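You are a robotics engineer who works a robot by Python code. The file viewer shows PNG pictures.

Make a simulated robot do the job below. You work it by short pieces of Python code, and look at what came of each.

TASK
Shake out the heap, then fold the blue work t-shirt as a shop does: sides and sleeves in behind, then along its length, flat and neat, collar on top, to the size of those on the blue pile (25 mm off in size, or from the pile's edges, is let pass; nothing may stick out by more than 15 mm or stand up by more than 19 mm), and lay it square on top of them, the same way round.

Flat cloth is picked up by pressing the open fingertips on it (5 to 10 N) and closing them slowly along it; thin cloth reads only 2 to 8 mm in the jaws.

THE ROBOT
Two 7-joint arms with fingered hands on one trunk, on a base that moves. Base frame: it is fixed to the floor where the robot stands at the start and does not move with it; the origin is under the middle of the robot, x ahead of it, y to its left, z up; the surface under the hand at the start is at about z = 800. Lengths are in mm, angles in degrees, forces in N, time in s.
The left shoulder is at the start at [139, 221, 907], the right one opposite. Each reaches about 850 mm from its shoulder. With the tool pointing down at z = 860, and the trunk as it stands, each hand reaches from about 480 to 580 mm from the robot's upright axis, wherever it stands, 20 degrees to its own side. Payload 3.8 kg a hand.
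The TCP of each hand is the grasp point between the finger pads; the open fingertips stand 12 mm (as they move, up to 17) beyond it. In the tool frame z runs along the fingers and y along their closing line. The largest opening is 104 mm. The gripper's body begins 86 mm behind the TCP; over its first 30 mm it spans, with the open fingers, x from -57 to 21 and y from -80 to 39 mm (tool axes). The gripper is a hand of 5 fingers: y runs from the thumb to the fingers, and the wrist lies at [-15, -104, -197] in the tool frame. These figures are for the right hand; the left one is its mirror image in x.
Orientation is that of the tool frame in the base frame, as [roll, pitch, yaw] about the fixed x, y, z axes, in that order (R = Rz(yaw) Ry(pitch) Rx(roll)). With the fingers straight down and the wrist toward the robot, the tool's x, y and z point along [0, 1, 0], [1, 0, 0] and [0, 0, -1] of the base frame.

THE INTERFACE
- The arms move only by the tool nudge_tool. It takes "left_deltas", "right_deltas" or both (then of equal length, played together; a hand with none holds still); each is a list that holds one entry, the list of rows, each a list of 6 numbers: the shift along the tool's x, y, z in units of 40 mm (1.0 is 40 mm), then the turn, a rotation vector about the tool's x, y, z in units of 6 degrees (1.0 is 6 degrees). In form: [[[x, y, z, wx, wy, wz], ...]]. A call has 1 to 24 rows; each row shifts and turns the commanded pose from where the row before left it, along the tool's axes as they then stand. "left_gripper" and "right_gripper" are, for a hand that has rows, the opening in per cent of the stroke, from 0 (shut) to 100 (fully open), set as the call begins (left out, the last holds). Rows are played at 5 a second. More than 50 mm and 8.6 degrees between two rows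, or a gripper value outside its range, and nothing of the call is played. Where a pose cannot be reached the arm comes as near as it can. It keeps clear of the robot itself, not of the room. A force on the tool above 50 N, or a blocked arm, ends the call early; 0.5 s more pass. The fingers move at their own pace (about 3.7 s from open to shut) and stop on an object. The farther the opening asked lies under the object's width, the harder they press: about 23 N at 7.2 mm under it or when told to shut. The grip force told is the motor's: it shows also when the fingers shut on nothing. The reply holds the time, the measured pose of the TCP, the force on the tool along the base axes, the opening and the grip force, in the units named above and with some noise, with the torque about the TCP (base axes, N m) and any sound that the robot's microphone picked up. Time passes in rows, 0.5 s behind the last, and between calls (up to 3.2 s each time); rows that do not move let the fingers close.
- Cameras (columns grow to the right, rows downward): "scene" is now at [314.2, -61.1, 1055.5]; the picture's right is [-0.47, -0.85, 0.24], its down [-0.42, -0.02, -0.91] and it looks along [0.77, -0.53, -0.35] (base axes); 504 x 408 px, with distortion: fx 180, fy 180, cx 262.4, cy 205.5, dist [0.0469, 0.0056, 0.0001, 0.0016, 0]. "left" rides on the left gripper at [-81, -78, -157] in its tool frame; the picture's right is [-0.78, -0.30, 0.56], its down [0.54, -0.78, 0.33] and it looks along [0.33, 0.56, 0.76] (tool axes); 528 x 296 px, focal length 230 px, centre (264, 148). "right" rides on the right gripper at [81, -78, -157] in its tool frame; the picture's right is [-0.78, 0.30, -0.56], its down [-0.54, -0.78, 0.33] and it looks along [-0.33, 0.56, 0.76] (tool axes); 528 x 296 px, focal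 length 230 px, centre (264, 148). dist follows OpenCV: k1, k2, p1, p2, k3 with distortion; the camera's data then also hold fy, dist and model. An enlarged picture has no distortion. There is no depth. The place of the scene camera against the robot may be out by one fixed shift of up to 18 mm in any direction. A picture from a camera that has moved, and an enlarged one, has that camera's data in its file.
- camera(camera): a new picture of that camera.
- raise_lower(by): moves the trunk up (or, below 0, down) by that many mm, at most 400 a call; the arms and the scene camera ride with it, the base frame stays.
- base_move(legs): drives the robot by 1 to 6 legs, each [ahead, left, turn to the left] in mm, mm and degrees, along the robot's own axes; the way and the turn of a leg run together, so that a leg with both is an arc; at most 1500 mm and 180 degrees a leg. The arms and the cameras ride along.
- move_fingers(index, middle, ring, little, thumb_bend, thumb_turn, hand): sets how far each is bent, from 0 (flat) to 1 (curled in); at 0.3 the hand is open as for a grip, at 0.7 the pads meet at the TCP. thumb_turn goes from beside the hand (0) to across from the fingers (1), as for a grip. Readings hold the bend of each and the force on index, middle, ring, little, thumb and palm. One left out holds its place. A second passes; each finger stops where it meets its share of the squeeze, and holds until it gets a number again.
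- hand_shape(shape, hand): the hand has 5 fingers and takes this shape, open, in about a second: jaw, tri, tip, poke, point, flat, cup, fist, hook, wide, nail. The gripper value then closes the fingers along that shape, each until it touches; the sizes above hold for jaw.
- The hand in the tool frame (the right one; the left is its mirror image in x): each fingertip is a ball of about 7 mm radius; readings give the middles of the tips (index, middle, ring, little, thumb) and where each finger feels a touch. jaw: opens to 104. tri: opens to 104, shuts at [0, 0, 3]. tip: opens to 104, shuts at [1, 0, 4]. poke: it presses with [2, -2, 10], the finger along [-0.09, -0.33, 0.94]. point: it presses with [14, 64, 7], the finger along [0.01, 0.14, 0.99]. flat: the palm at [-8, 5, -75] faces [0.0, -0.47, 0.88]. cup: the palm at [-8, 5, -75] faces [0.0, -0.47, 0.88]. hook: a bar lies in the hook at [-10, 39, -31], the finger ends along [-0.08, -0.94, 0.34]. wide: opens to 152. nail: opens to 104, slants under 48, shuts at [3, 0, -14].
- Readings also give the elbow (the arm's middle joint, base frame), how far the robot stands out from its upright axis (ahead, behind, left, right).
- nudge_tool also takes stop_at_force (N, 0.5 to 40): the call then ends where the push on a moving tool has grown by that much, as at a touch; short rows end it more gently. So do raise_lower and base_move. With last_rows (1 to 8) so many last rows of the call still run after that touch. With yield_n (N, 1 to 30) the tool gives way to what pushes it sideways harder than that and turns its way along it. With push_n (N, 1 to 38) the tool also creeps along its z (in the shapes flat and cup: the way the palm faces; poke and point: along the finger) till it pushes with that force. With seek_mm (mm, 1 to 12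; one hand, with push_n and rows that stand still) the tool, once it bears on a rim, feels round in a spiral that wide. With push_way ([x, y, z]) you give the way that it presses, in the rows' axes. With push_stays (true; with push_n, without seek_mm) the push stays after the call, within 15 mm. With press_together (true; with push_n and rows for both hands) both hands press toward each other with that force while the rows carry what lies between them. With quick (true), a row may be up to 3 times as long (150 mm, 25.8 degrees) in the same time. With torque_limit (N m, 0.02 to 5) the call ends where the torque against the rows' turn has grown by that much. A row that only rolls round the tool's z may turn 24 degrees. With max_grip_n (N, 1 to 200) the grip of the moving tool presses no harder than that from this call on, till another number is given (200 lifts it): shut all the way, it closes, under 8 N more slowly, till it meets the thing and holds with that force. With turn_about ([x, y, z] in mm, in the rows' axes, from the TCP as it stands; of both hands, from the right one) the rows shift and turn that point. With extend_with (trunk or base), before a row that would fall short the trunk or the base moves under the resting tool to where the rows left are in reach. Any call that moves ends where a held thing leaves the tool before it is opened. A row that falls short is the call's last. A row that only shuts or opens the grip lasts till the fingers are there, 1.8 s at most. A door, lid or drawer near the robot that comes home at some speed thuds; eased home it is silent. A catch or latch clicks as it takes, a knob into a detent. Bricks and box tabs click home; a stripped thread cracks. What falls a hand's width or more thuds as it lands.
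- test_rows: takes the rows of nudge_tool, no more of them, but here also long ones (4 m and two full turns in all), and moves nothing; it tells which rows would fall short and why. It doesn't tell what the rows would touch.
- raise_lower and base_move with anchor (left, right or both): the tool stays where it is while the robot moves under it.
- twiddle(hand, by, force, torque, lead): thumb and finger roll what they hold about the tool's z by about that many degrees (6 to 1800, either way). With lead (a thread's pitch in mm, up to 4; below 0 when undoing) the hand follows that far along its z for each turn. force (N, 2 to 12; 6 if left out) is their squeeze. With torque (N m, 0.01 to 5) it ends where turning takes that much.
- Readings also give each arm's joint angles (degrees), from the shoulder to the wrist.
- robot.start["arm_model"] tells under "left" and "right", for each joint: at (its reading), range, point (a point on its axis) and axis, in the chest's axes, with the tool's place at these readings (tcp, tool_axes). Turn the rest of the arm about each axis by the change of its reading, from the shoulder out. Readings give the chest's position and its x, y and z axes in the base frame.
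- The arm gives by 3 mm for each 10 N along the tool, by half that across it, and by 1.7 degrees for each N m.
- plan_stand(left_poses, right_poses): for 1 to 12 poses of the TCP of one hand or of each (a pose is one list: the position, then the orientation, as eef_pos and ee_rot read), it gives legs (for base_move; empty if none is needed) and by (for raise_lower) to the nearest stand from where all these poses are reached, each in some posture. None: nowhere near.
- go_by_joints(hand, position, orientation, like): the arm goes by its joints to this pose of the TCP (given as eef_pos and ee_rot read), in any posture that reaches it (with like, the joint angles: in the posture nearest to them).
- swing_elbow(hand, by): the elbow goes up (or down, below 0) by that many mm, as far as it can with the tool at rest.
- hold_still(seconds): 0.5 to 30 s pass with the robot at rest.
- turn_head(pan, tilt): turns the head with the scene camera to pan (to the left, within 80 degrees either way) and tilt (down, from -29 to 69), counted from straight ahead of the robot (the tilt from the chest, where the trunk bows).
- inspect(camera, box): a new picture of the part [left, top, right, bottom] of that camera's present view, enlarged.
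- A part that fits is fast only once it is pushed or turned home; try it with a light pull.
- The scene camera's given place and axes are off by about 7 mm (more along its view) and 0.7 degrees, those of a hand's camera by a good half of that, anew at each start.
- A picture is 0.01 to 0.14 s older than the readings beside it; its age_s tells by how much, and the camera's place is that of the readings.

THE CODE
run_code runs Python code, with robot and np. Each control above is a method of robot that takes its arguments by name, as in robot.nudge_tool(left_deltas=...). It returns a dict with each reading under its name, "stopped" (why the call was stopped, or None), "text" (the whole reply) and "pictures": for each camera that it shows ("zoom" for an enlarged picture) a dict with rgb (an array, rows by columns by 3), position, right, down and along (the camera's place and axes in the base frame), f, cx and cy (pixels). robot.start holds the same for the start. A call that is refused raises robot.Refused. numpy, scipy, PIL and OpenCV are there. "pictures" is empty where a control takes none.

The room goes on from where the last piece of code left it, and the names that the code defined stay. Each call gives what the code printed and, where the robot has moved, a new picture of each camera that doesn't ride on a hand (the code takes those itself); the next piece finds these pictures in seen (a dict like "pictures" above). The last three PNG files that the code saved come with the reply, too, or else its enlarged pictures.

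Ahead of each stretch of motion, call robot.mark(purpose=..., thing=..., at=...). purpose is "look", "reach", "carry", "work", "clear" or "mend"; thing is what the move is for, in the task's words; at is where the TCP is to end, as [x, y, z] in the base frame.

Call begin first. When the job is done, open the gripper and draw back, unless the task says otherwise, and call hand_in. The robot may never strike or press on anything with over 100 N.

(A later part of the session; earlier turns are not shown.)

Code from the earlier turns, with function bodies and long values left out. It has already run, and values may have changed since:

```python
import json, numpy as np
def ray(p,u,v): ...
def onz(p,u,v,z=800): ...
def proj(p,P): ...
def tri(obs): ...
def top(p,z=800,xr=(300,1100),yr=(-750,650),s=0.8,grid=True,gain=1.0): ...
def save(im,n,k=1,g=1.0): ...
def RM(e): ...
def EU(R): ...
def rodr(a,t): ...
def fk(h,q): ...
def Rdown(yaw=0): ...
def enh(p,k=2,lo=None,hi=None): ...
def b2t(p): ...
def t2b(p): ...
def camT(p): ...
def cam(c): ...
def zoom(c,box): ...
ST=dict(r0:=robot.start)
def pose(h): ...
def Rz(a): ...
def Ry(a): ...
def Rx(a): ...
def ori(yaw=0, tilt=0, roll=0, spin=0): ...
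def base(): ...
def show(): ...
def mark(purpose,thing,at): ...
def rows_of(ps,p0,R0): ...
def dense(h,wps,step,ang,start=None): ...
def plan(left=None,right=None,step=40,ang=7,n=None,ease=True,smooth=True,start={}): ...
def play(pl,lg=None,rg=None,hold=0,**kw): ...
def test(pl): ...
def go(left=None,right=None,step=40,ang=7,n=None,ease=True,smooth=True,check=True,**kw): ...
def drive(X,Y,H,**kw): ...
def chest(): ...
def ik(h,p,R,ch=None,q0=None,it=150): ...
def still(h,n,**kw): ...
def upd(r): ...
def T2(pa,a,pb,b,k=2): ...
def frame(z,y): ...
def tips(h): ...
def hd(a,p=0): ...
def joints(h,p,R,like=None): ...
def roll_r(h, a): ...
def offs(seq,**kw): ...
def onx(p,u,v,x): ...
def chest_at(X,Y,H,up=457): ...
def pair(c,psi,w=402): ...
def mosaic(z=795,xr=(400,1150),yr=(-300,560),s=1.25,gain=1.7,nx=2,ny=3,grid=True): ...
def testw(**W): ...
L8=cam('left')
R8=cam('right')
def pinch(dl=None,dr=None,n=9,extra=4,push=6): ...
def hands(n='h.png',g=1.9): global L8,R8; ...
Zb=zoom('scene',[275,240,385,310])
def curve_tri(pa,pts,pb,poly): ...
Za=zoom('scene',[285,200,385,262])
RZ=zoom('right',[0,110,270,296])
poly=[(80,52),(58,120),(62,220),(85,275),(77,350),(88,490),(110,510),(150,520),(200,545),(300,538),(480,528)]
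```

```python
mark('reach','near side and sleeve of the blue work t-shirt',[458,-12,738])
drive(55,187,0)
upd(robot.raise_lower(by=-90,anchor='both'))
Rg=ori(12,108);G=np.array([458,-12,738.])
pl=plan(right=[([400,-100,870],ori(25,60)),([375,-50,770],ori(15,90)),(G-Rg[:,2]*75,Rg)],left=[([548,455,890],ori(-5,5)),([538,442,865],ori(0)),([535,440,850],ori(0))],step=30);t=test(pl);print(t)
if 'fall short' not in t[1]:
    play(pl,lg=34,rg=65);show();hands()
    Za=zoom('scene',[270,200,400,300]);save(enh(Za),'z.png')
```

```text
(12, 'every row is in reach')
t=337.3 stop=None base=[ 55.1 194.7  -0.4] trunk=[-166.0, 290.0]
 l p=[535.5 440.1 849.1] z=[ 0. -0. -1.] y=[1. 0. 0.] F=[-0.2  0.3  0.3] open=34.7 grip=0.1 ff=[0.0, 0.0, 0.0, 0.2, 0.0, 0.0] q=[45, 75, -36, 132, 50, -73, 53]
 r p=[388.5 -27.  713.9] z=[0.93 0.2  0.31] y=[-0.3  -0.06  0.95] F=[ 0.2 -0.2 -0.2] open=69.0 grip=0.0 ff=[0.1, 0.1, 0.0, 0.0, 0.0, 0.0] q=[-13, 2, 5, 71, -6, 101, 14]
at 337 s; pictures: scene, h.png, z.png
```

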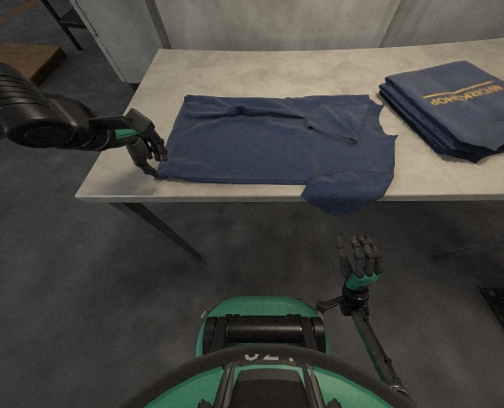

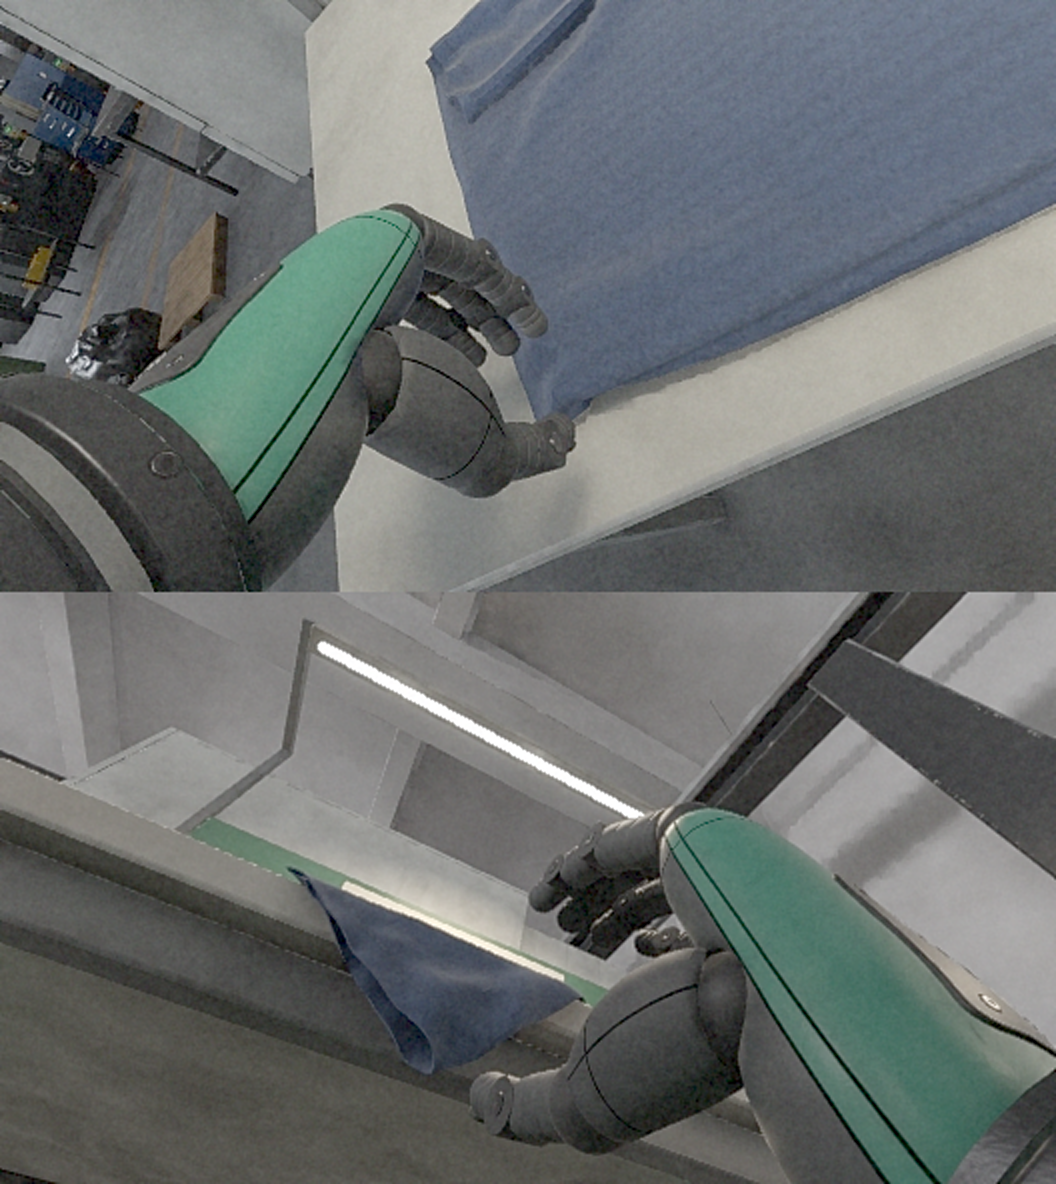

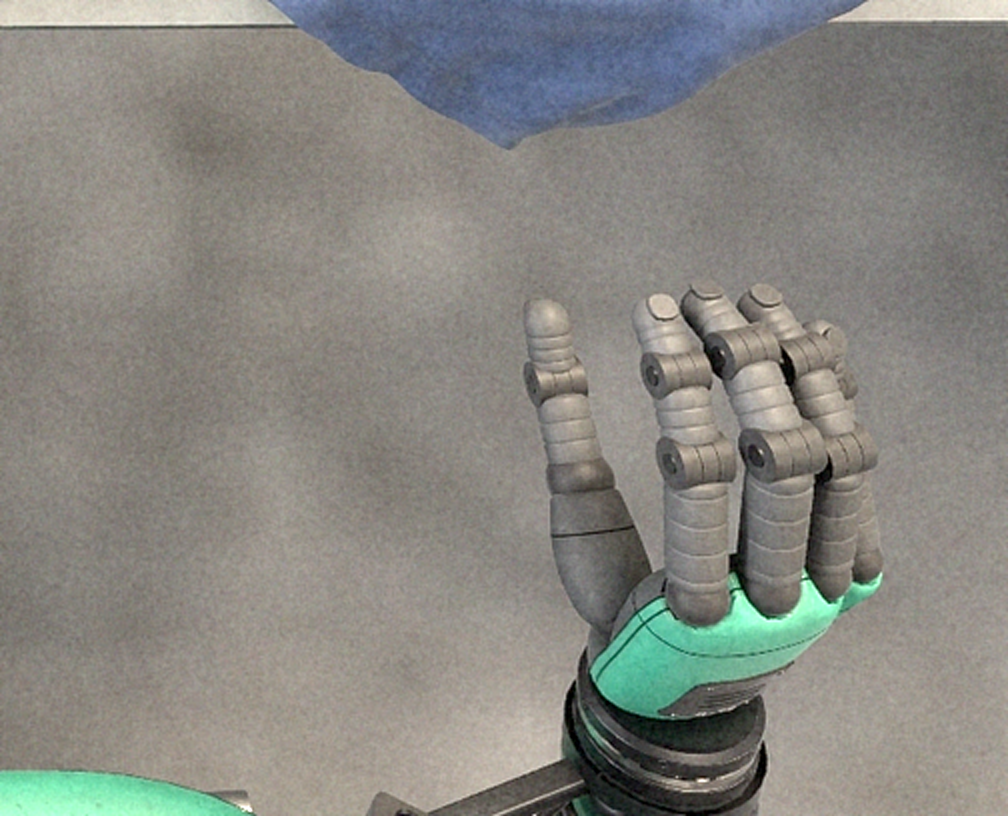

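```python
print(T2(Za,(510,148),R8,(428,480)),T2(Za,(385,73),R8,(345,355)))
for uv in[(0,225),(0,330),(0,160)]: print(onx(R8,uv[0]/2,uv[1]/2,478),onx(R8,uv[0]/2,uv[1]/2,505))
print(proj(Za,tips('right'))*2)
```

```text
(array([465., -16., 701.]), 1.9) (array([467.,  45., 753.]), 3.9)
[478. 222. 755.] [505. 245. 775.]
[478. 178. 706.] [505. 196. 720.]
[478. 255. 794.] [505. 282. 818.]
[[643.25073864 329.2176106 ]
 [692.60516351 315.34541061]
 [749.67637529 322.21546254]
 [808.98235053 349.94338192]
 [535.24066846 332.35937262]]
at 337 s; pictures: none, as the robot has not moved
```

```python
Rg=ori(8,114);G=np.array([466,-17,728.])
go(right=[([445,-21,716],Rg),(G,Rg)],left=[([535,441,835],ori(0)),([535,441,821],ori(0))],step=18);show()
hands('h0.png')
still('right',10,right_gripper=0)
still('left',4,push_n=6);pinch(dl=15,n=7);show();print(ST['left_fingertips'],ST['right_fingertips'])
hands()
```

```text
t=339.0 stop=None base=[ 55.1 194.7  -0.4] trunk=[-166.0, 290.0]
 l p=[534.4 440.8 821. ] z=[ 0. -0. -1.] y=[1. 0. 0.] F=[-0.9 -0.3  0. ] open=34.7 grip=0.0 ff=[0.0, 0.0, 0.0, 0.1, 0.1, 0.1] q=[42, 75, -38, 131, 45, -70, 54]
 r p=[466.1 -17.  728.2] z=[0.91 0.13 0.4 ] y=[-0.4  -0.06  0.92] F=[ 0.1  0.3 -0.3] open=69.0 grip=0.1 ff=[0.1, 0.0, 0.1, 0.0, 0.0, 0.0] q=[2, 8, -9, 60, 7, 102, 3]

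t=348.5 stop=None base=[ 55.1 194.7  -0.4] trunk=[-166.0, 290.0]
 l p=[549.5 441.4 816.7] z=[ 0.  0. -1.] y=[1. 0. 0.] F=[-0.7  0.4  5.4] open=0.0 grip=23.2 ff=[0.1, 0.0, 0.0, 0.1, 0.1, 0.0] q=[43, 71, -39, 128, 44, -70, 52]
 r p=[465.3 -16.9 728.2] z=[0.91 0.13 0.4 ] y=[-0.4  -0.06  0.91] F=[-0.   0.4 -0.2] open=0.0 grip=23.0 ff=[0.0, 0.0, 0.0, 0.1, 0.0, 0.0] q=[2, 8, -9, 60, 7, 102, 3]

[[-7.7, 3.5, 4.8], [9.0, 4.4, 4.1], [26.8, -0.4, 0.4], [41.6, 1.1, -12.3], [-1.4, -8.9, 3.8]] [[7.0, -0.2, 3.8], [-9.2, -0.1, 5.0], [-27.7, 0.5, -1.2], [-43.2, 18.7, -12.5], [0.9, -9.8, 4.7]]
at 349 s; pictures: scene, h0.png, h.png
```

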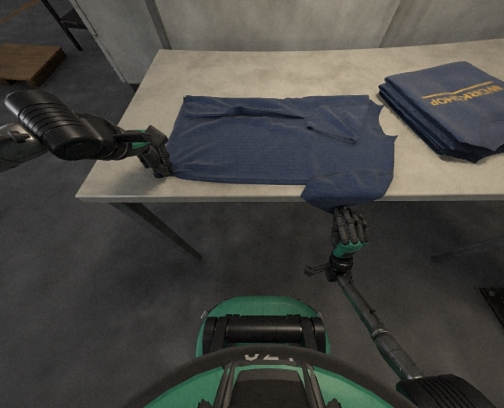

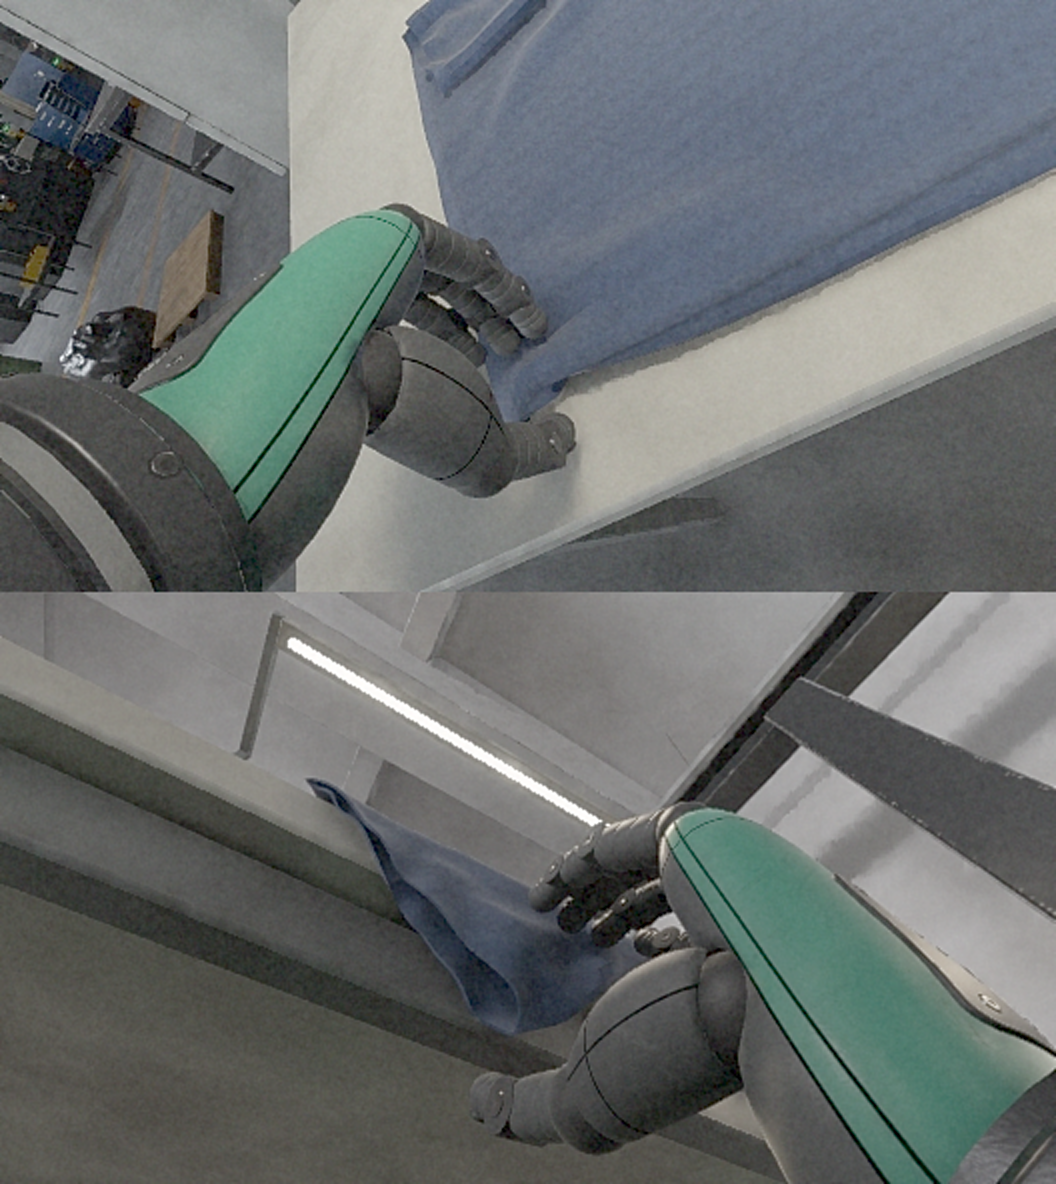

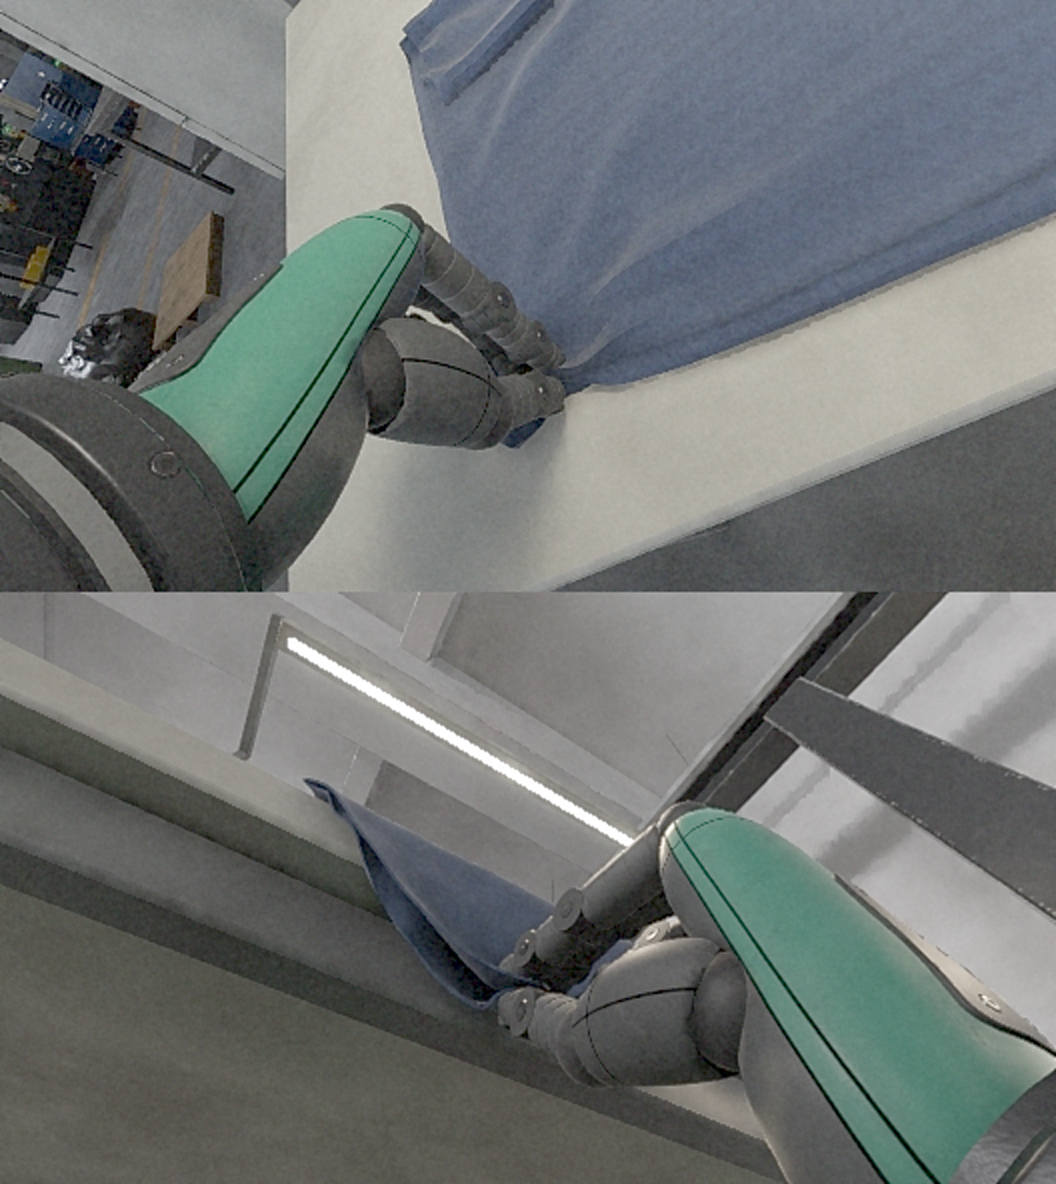

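```python
Rn=[([428,-19,765],(20,95)),([425,-20,850],(45,55)),([495,-25,935],(50,15)),([610,-38,985],(30,0)),([730,-42,930],(15,-5)),([790,-35,865],(10,-8))]
Ln=[([550,441,818],(0,0)),([551,441,828],(0,0)),([562,445,855],(-3,-5)),([598,455,885],(-8,-18)),([640,462,880],(-10,-32)),([660,462,858],(-10,-40))]
pl=plan(left=[(p,ori(*o)) for p,o in Ln],right=[(p,ori(*o)) for p,o in Rn],step=28,ang=7);print(test(pl))
```

```text
(30, 'right hand would fall short: row 19, 20, 21, 22, 23, 24 (row 19: joint 2, 7 at its end (1 is at the shoulder); short by 18.0 mm and 3.0 degrees; another posture of the arm reaches the last pose; with extend_with the robot looks for a place from which the rows are in reach)')
at 352 s; pictures: scene
```

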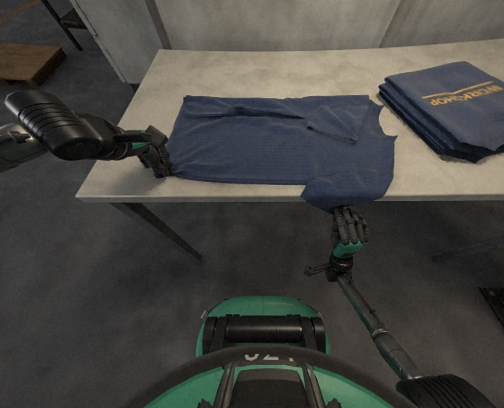

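```python
mark('work','near side and sleeve of the blue work t-shirt (fold in)',[798,-25,832])
go(right=[([440,-18,748],ori(8,104)),([420,-20,800],ori(8,85))],step=22,ang=6)
upd(robot.raise_lower(by=130,anchor='both'));show();print(chest()[0])
for yw in(0,10,20):
  Rn=[([440,-21,870],(yw,45)),([500,-25,935],(yw,12)),([610,-38,980],(yw*.7,0)),([730,-42,925],(5,0)),([790,-35,865],(5,8))]
  Ln=[([551,441,828],(0,0)),([562,445,855],(-3,-5)),([598,455,885],(-8,-18)),([640,462,880],(-10,-30)),([660,462,858],(-10,-35))]
  pl=plan(left=[(p,ori(*o)) for p,o in Ln],right=[(p,ori(*o)) for p,o in Rn],step=28,ang=7);print(yw,test(pl))
```

```text
t=357.2 stop=None base=[ 55.1 194.7  -0.4] trunk=[-296.0, 160.0]
 l p=[550.1 440.6 816.4] z=[ 0. -0. -1.] y=[1. 0. 0.] F=[0.9 1.1 7.7] open=0.0 grip=23.2 ff=[0.0, 0.0, 0.0, 0.0, 0.0, 0.1] q=[32, 58, -52, 107, 29, -55, 52]
 r p=[420.2 -21.  798.2] z=[ 0.99  0.14 -0.09] y=[0.09 0.01 1.  ] F=[ 0.2  0.5 -0.5] open=0.0 grip=23.6 ff=[0.1, 0.0, 0.1, 0.1, 0.2, 0.0] q=[-21, 14, -11, 75, 11, 73, -1]

[  45.71725185  190.35488668 1223.7       ]
0 (24, 'every row is in reach')
10 (24, 'every row is in reach')
20 (24, 'every row is in reach')
at 357 s; pictures: scene
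```

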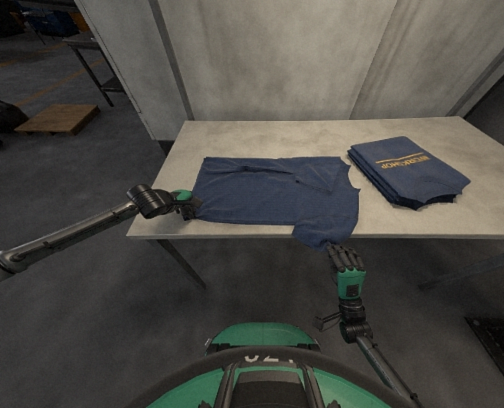

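```python
yw=5
Rn=[([440,-21,870],(yw,45)),([500,-25,935],(yw,12)),([610,-38,980],(yw,0)),([730,-42,925],(5,0)),([780,-38,872],(5,6))]
Ln=[([551,441,828],(0,0)),([562,445,855],(-3,-5)),([598,455,885],(-8,-18)),([640,462,880],(-10,-30)),([658,462,860],(-10,-35))]
go(left=[(p,ori(*o)) for p,o in Ln],right=[(p,ori(*o)) for p,o in Rn],step=28,ang=7);show()
im,M3=mosaic(z=798);save(im,'t.png');hands()
```

```text
t=362.6 stop=None base=[ 55.1 194.7  -0.4] trunk=[-296.0, 160.0]
 l p=[657.  462.6 857.4] z=[-0.57  0.1  -0.82] y=[ 0.8  -0.14 -0.58] F=[-0.7 -0.4  0.1] open=0.0 grip=22.6 ff=[0.0, 0.0, 0.1, 0.0, 0.1, 0.0] q=[75, 15, -56, 20, 57, -80, -8]
 r p=[779.9 -38.2 873.7] z=[ 0.1   0.   -0.99] y=[0.99 0.08 0.1 ] F=[ 0.3  0.1 -0.1] open=0.0 grip=22.8 ff=[0.0, 0.0, 0.0, 0.0, 0.0, 0.1] q=[55, 10, -16, 45, 20, -51, -1]
at 363 s; pictures: scene, t.png, h.png
```

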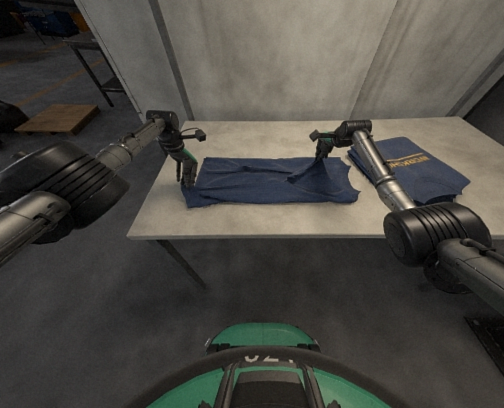

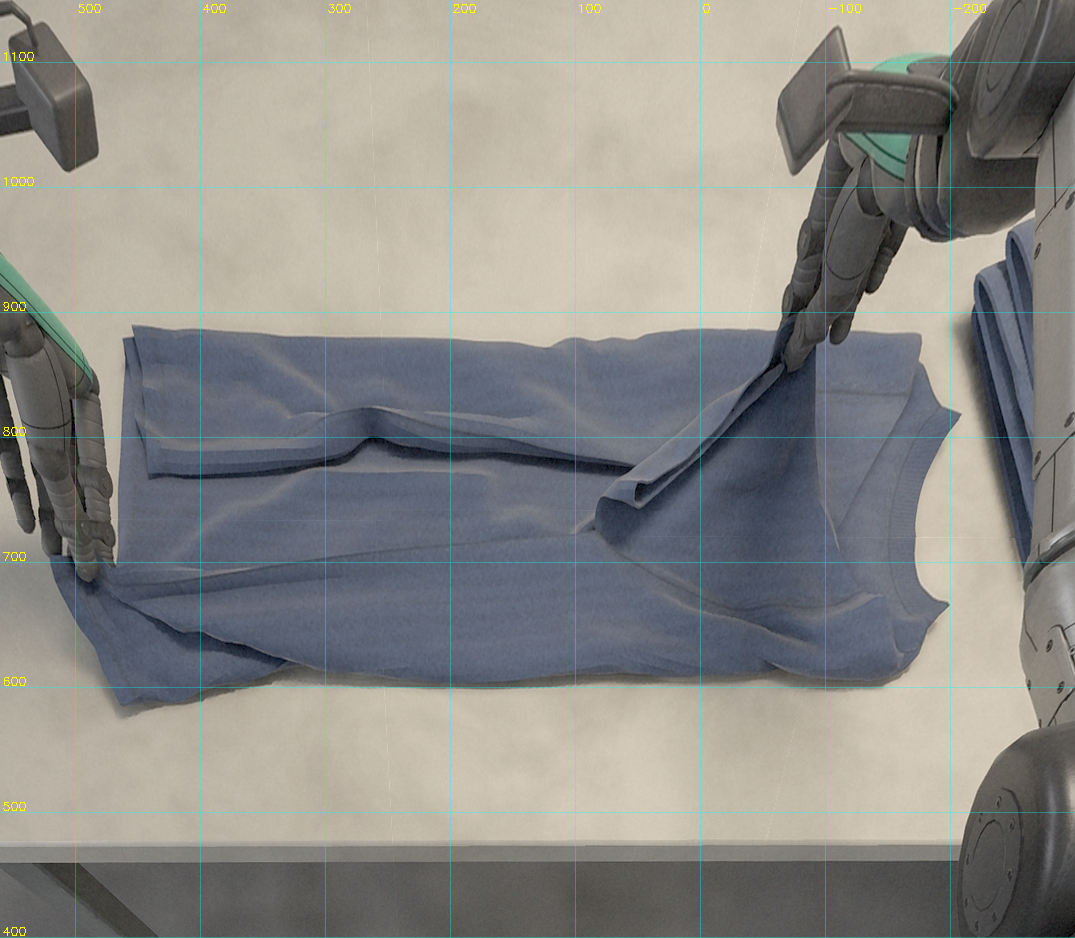

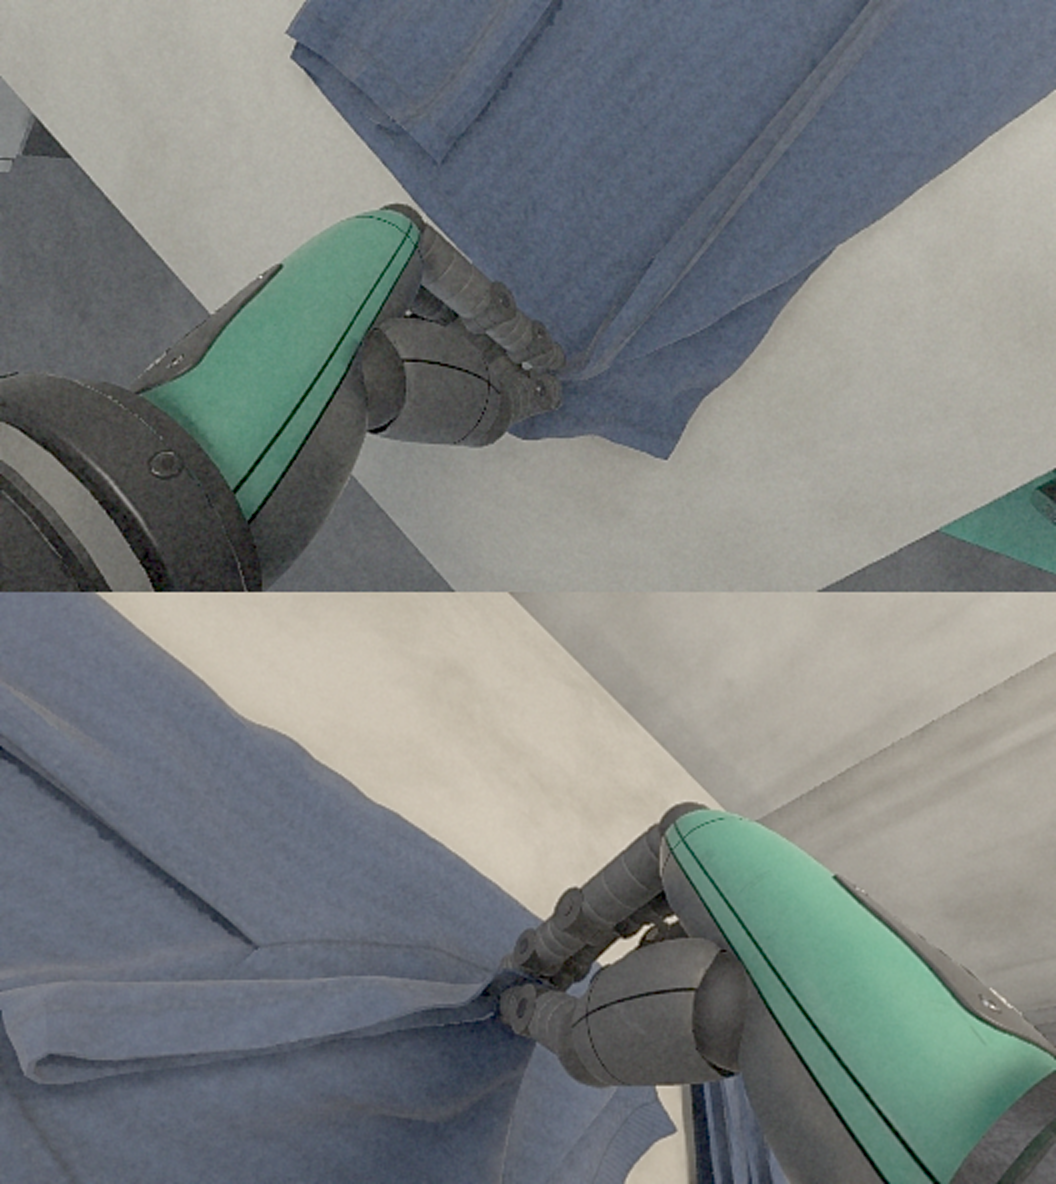

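```python
go(left=[([690,456,852],ori(-8,-18)),([700,450,834],ori(-5,-12))],right=[([796,-25,858],ori(5,8)),([800,-10,832],ori(5,10))],step=12,ang=5);show()
im,M3=mosaic(z=798);save(im,'t.png');hands()
```

```text
t=365.4 stop=None base=[ 55.1 194.7  -0.4] trunk=[-296.0, 160.0]
 l p=[700.7 450.  833. ] z=[-0.21  0.02 -0.98] y=[ 0.97 -0.08 -0.21] F=[-0.4  0.1  0.1] open=0.0 grip=22.5 ff=[0.0, 0.0, 0.0, 0.0, 0.0, 0.0] q=[61, 28, -53, 51, 51, -61, 12]
 r p=[799.6  -9.4 832.4] z=[ 0.17  0.01 -0.98] y=[0.98 0.09 0.17] F=[0.1 0.1 0. ] open=0.0 grip=22.9 ff=[0.0, 0.1, 0.0, 0.0, 0.0, 0.0] q=[60, 5, -17, 26, 20, -35, -4]
at 368 s; pictures: scene, t.png, h.png
```

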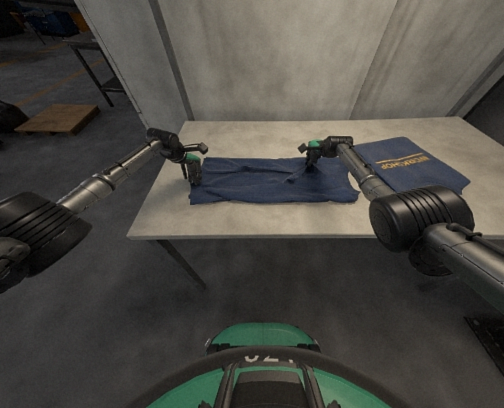

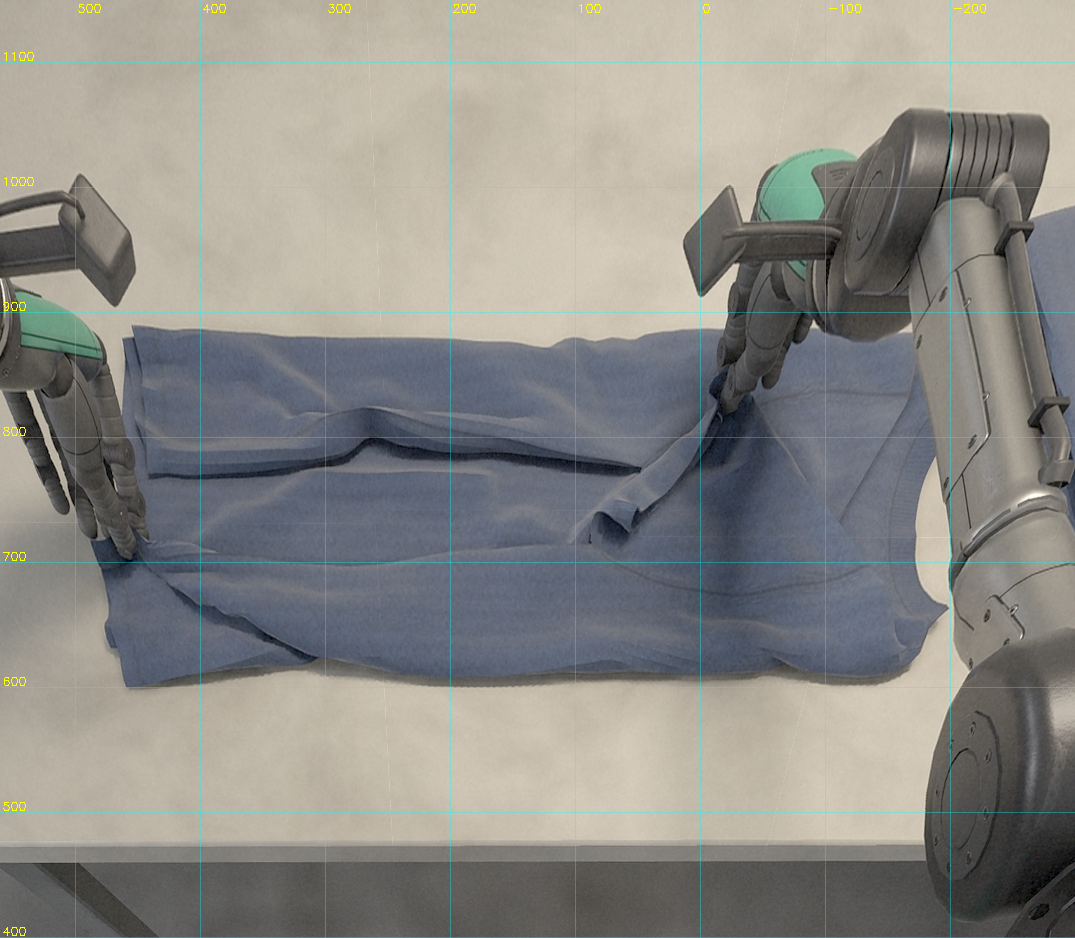

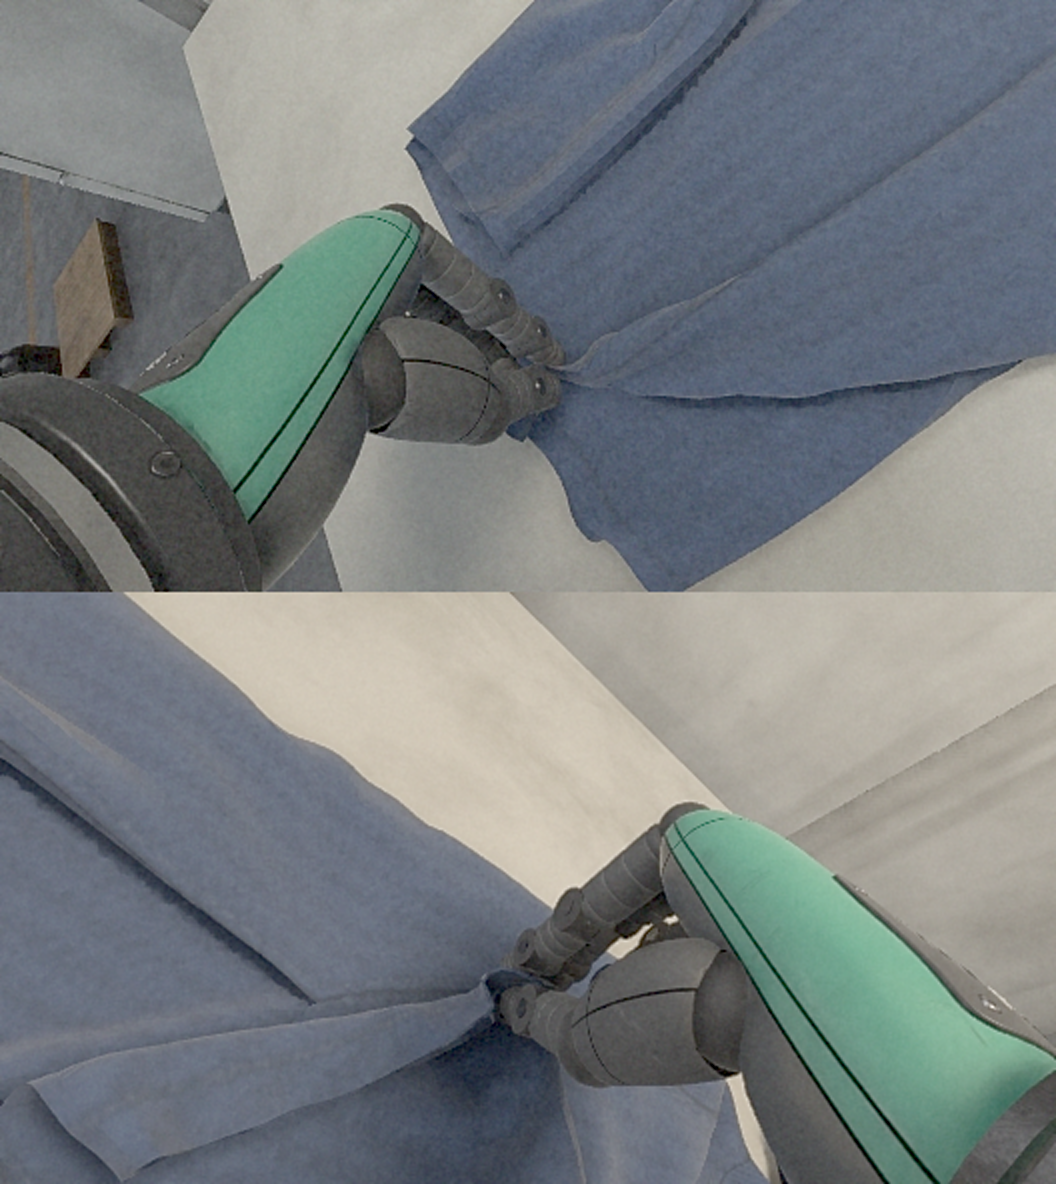

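```python
mark('clear','near side and sleeve of the blue work t-shirt',[760,-100,960])
go(left=[([708,448,831],ori(-5,-5))],right=[([802,-14,826],ori(5,14))],n=5,lg=25,rg=25)
r=go(left=[([738,450,836],ori(-5,3)),([735,480,900],ori(-8,10)),([690,530,960],ori(-15,20))],right=[([835,-12,834],ori(5,24)),([830,-35,900],ori(8,24)),([740,-130,980],ori(15,25))],step=25);show()
im,M3=mosaic(z=798);save(im,'t.png');hands()
```

```text
Traceback (most recent call last):
  File "code109", line 4, in <module>
    r=go(left=[([738,450,836],ori(-5,3)),([735,480,900],ori(-8,10)),([690,530,960],ori(-15,20))],right=[([835,-12,834],ori(5,24)),([830,-35,900],ori(8,24)),([740,-130,980],ori(15,25))],step=25);show()
  File "code8", line 92, in go
    if 'every row is in reach' not in t or 'fall short' in t: raise Exception(t)
                                                              ^^^^^^^^^^^^^^^^^^
Exception: right hand would fall short: row 2 (row 2: the arm is stretched; short by 16.0 mm and 5.0 degrees; another posture of the arm reaches the last pose; with extend_with the robot looks for a place from which the rows are in reach)
at 370 s; pictures: scene
```

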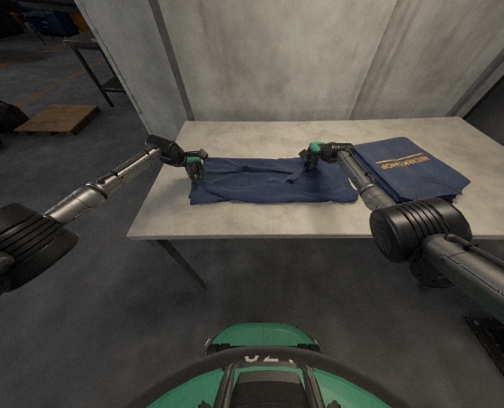

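```python
r=go(left=[([735,450,836],ori(-5,3)),([735,480,900],ori(-8,10)),([690,530,960],ori(-15,20))],right=[([812,-14,842],ori(5,17)),([812,-35,905],ori(8,20)),([740,-130,980],ori(15,25))],step=25);show()
im,M3=mosaic(z=798);save(im,'t.png');hands()
Za=zoom('scene',[270,145,375,215]);save(enh(Za),'z.png')
```

```text
t=372.8 stop=None base=[ 55.1 194.7  -0.4] trunk=[-296.0, 160.0]
 l p=[689.7 529.7 959.9] z=[ 0.34 -0.09 -0.94] y=[ 0.91 -0.24  0.35] F=[-0.5 -0.4  0.1] open=25.8 grip=0.0 ff=[0.0, 0.0, 0.0, 0.1, 0.0, 0.1] q=[46, 61, -44, 87, 65, -33, 4]
 r p=[ 739.9 -130.9  980.3] z=[ 0.41  0.11 -0.9 ] y=[0.87 0.24 0.43] F=[ 0.4  0.3 -0.2] open=24.1 grip=0.1 ff=[0.1, 0.0, 0.0, 0.1, 0.0, 0.1] q=[38, 29, -6, 77, 48, -50, -21]
at 373 s; pictures: scene, t.png, h.png, z.png
```

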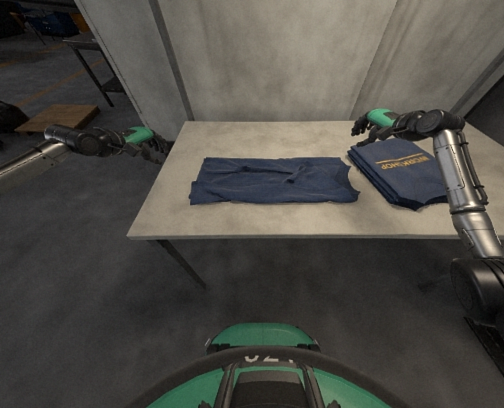

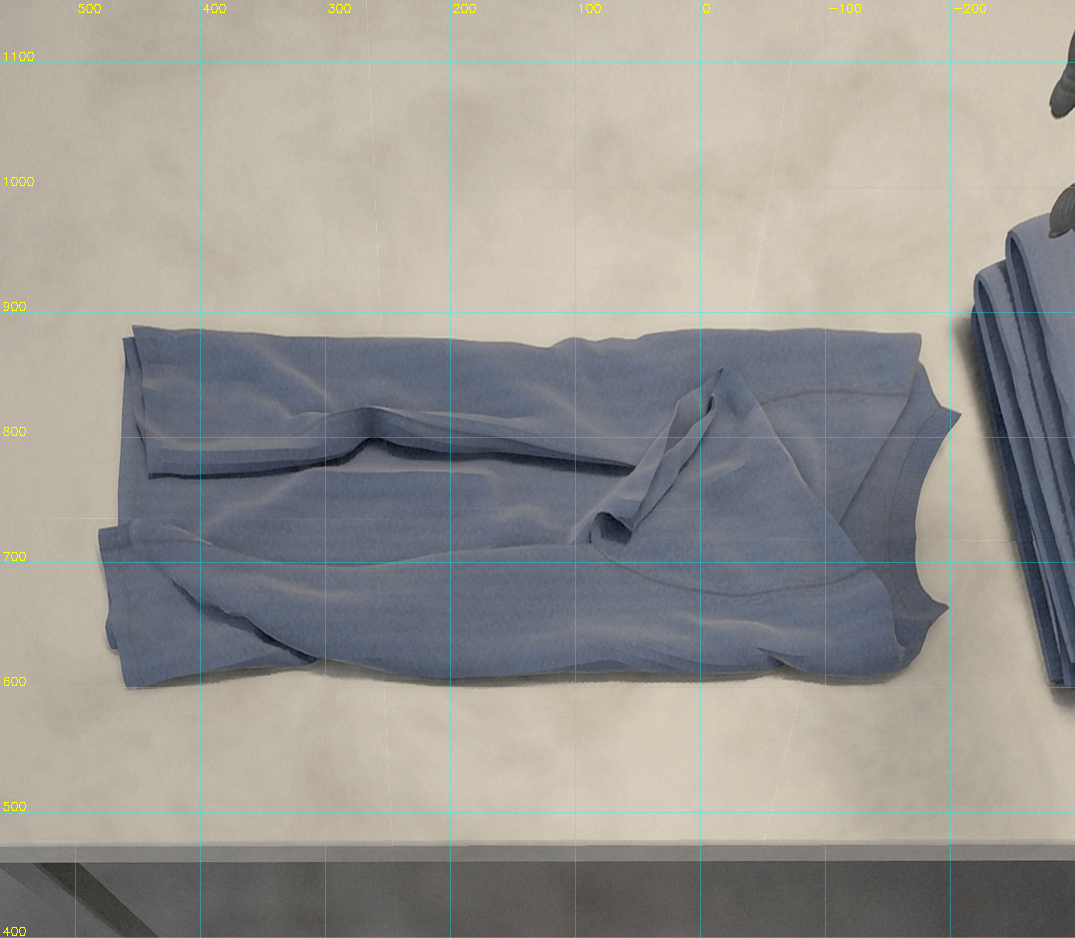

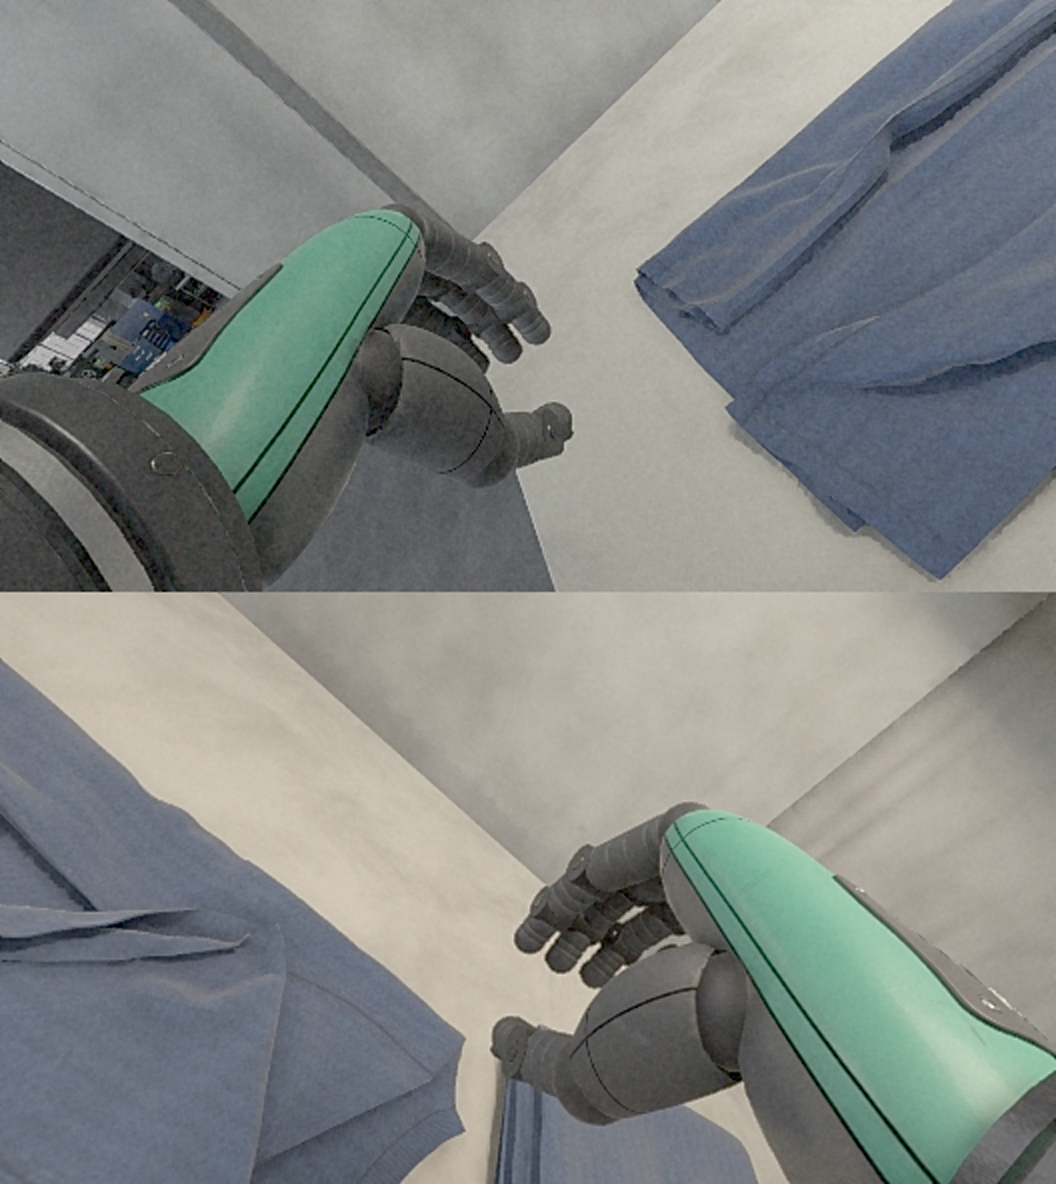

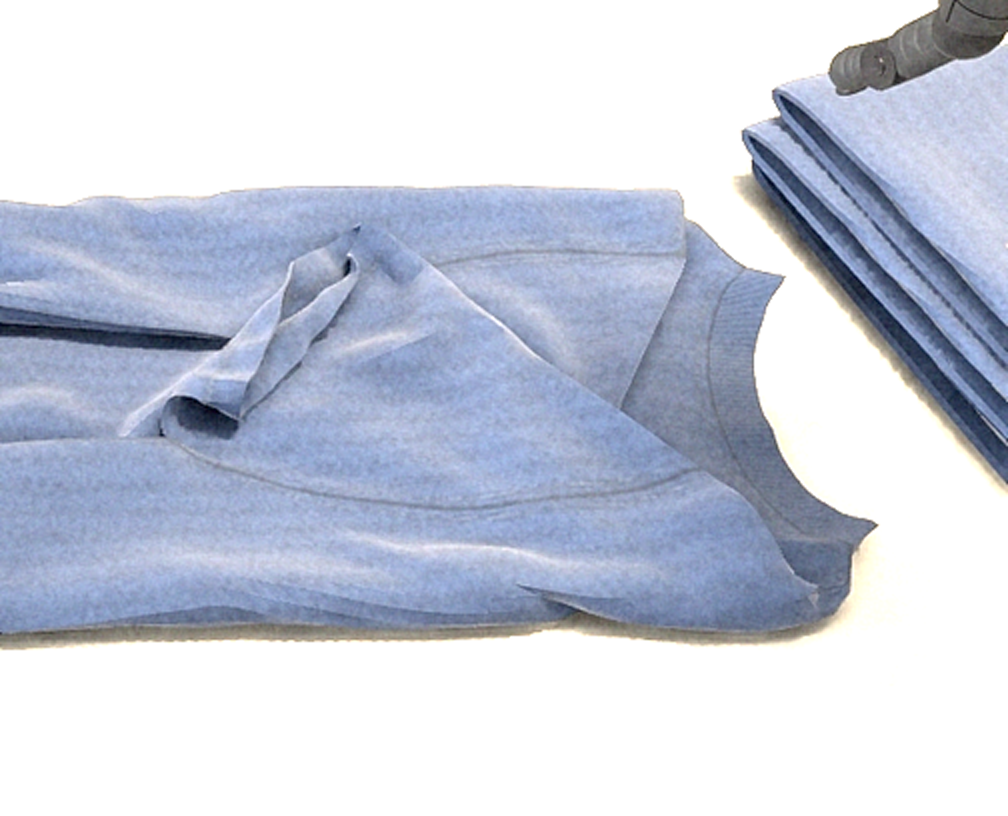

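```python
for up in(170,220):
  ch=chest_at(215,0,0,up)
  for dy,z,lo,ro in[(115,815,(-80,4),(85,0)),(-10,945,(-80,-10),(85,15)),(-150,835,(-80,-15),(85,40)),(-190,835,(-75,-10),(85,40))]:
    ql,el,al,PL=ik('left',[850,dy,z],ori(*lo),ch,[60,30,-40,70,80,-70,-40],it=80);qr,er,ar,PR=ik('right',[640,dy,z],ori(*ro),ch,[50,30,-40,80,90,-70,-40],it=80)
    print(up,dy,z,'L',round(el),round(al),ql.round(),PL[3].round(),'R',round(er),round(ar),qr.round(),PR[3].round())
print('final pinch')
for H in(-45,-60):
  for dy in(-250,-330):
    ch=chest_at(215,0,H,200)
    ql,el,al,PL=ik('left',[850,dy,815],ori(-80,0),ch,[60,30,-40,70,80,-70,-40],it=80);qr,er,ar,PR=ik('right',[640,dy,808],ori(-90,0),ch,[60,20,-70,90,20,-90,90],it=80)
    print(H,dy,'L',round(el),round(al),ql.round(),'R',round(er),round(ar),qr.round())
```

```text
170 115 815 L 0 0 [ 74.  28. -47.  65.  88. -78. -57.] [536. 340. 959.] R 0 0 [ 69.  18. -65. 105.  66. -72. -11.] [ 536. -287.  922.]
170 -10 945 L 0 0 [101.   8. -64.  50.  88. -86. -39.] [ 588.  235. 1072.] R 0 0 [ 64.  42. -39. 122.  92. -73. -20.] [ 485. -401.  943.]
170 -150 835 L 78 7 [101. -22. -60.   3.  75. -73. -52.] [ 556.   88. 1073.] R 0 0 [ 13.  42.   0. 111. 116. -75. -71.] [ 319. -418.  859.]
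170 -190 835 L 105 9 [100. -22. -60.   3.  75. -67. -46.] [ 556.   88. 1069.] R 0 0 [ 12.  44.   5. 107. 119. -80. -74.] [ 313. -425.  865.]
220 115 815 L 0 0 [ 69.  21. -46.  51.  86. -75. -67.] [ 524.  308. 1008.] R 0 0 [ 59.  17. -65.  97.  63. -68. -19.] [ 499. -280.  957.]
220 -10 945 L 0 0 [ 92.   4. -62.  41.  83. -82. -47.] [ 566.  213. 1107.] R 0 0 [ 53.  41. -41. 117.  88. -69. -28.] [ 450. -396.  979.]
220 -150 835 L 49 4 [ 85. -16. -64.  22.  71. -68. -45.] [ 541.  115. 1076.] R 0 0 [ 12.  39.  -6. 100. 114. -76. -80.] [ 311. -403.  908.]
220 -190 835 L 41 6 [ 84. -17. -68.  24.  75. -60. -38.] [ 537.  108. 1073.] R 0 0 [ 11.  41.  -2.  96. 117. -80. -83.] [ 308. -412.  915.]
final pinch
-45 -250 L 0 0 [ 56.  47. -38.  82.  70. -64. -18.] R 0 0 [  95.  -12. -101.   73.   58. -104.  131.]
-45 -330 L 0 0 [ 66.  34. -44.  66.  65. -63. -19.] R 0 0 [  90.   -2.  -95.   74.   49. -103.  121.]
-60 -250 L 0 0 [ 26.  76. -20.  95.  84. -50. -13.] R 91 8 [  82.  -22.  -92.   58.   38. -105.  115.]
-60 -330 L 0 0 [ 47.  59. -30.  84.  71. -59. -12.] R 28 2 [ 85. -22. -91.  54.  39. -98. 108.]
at 373 s; pictures: none, as the robot has not moved
```

```python
show()
p=cam('scene'); save(p['rgb'],'s.png',2)
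```

```text
t=372.8 stop=None base=[ 55.1 194.7  -0.4] trunk=[-296.0, 160.0]
 l p=[689.7 529.7 959.9] z=[ 0.34 -0.09 -0.94] y=[ 0.91 -0.24  0.35] F=[-0.5 -0.4  0.1] open=25.8 grip=0.0 ff=[0.0, 0.0, 0.0, 0.1, 0.0, 0.1] q=[46, 61, -44, 87, 65, -33, 4]
 r p=[ 739.9 -130.9  980.3] z=[ 0.41  0.11 -0.9 ] y=[0.87 0.24 0.43] F=[ 0.4  0.3 -0.2] open=24.1 grip=0.1 ff=[0.1, 0.0, 0.0, 0.1, 0.0, 0.1] q=[38, 29, -6, 77, 48, -50, -21]
at 373 s; pictures: s.png
```

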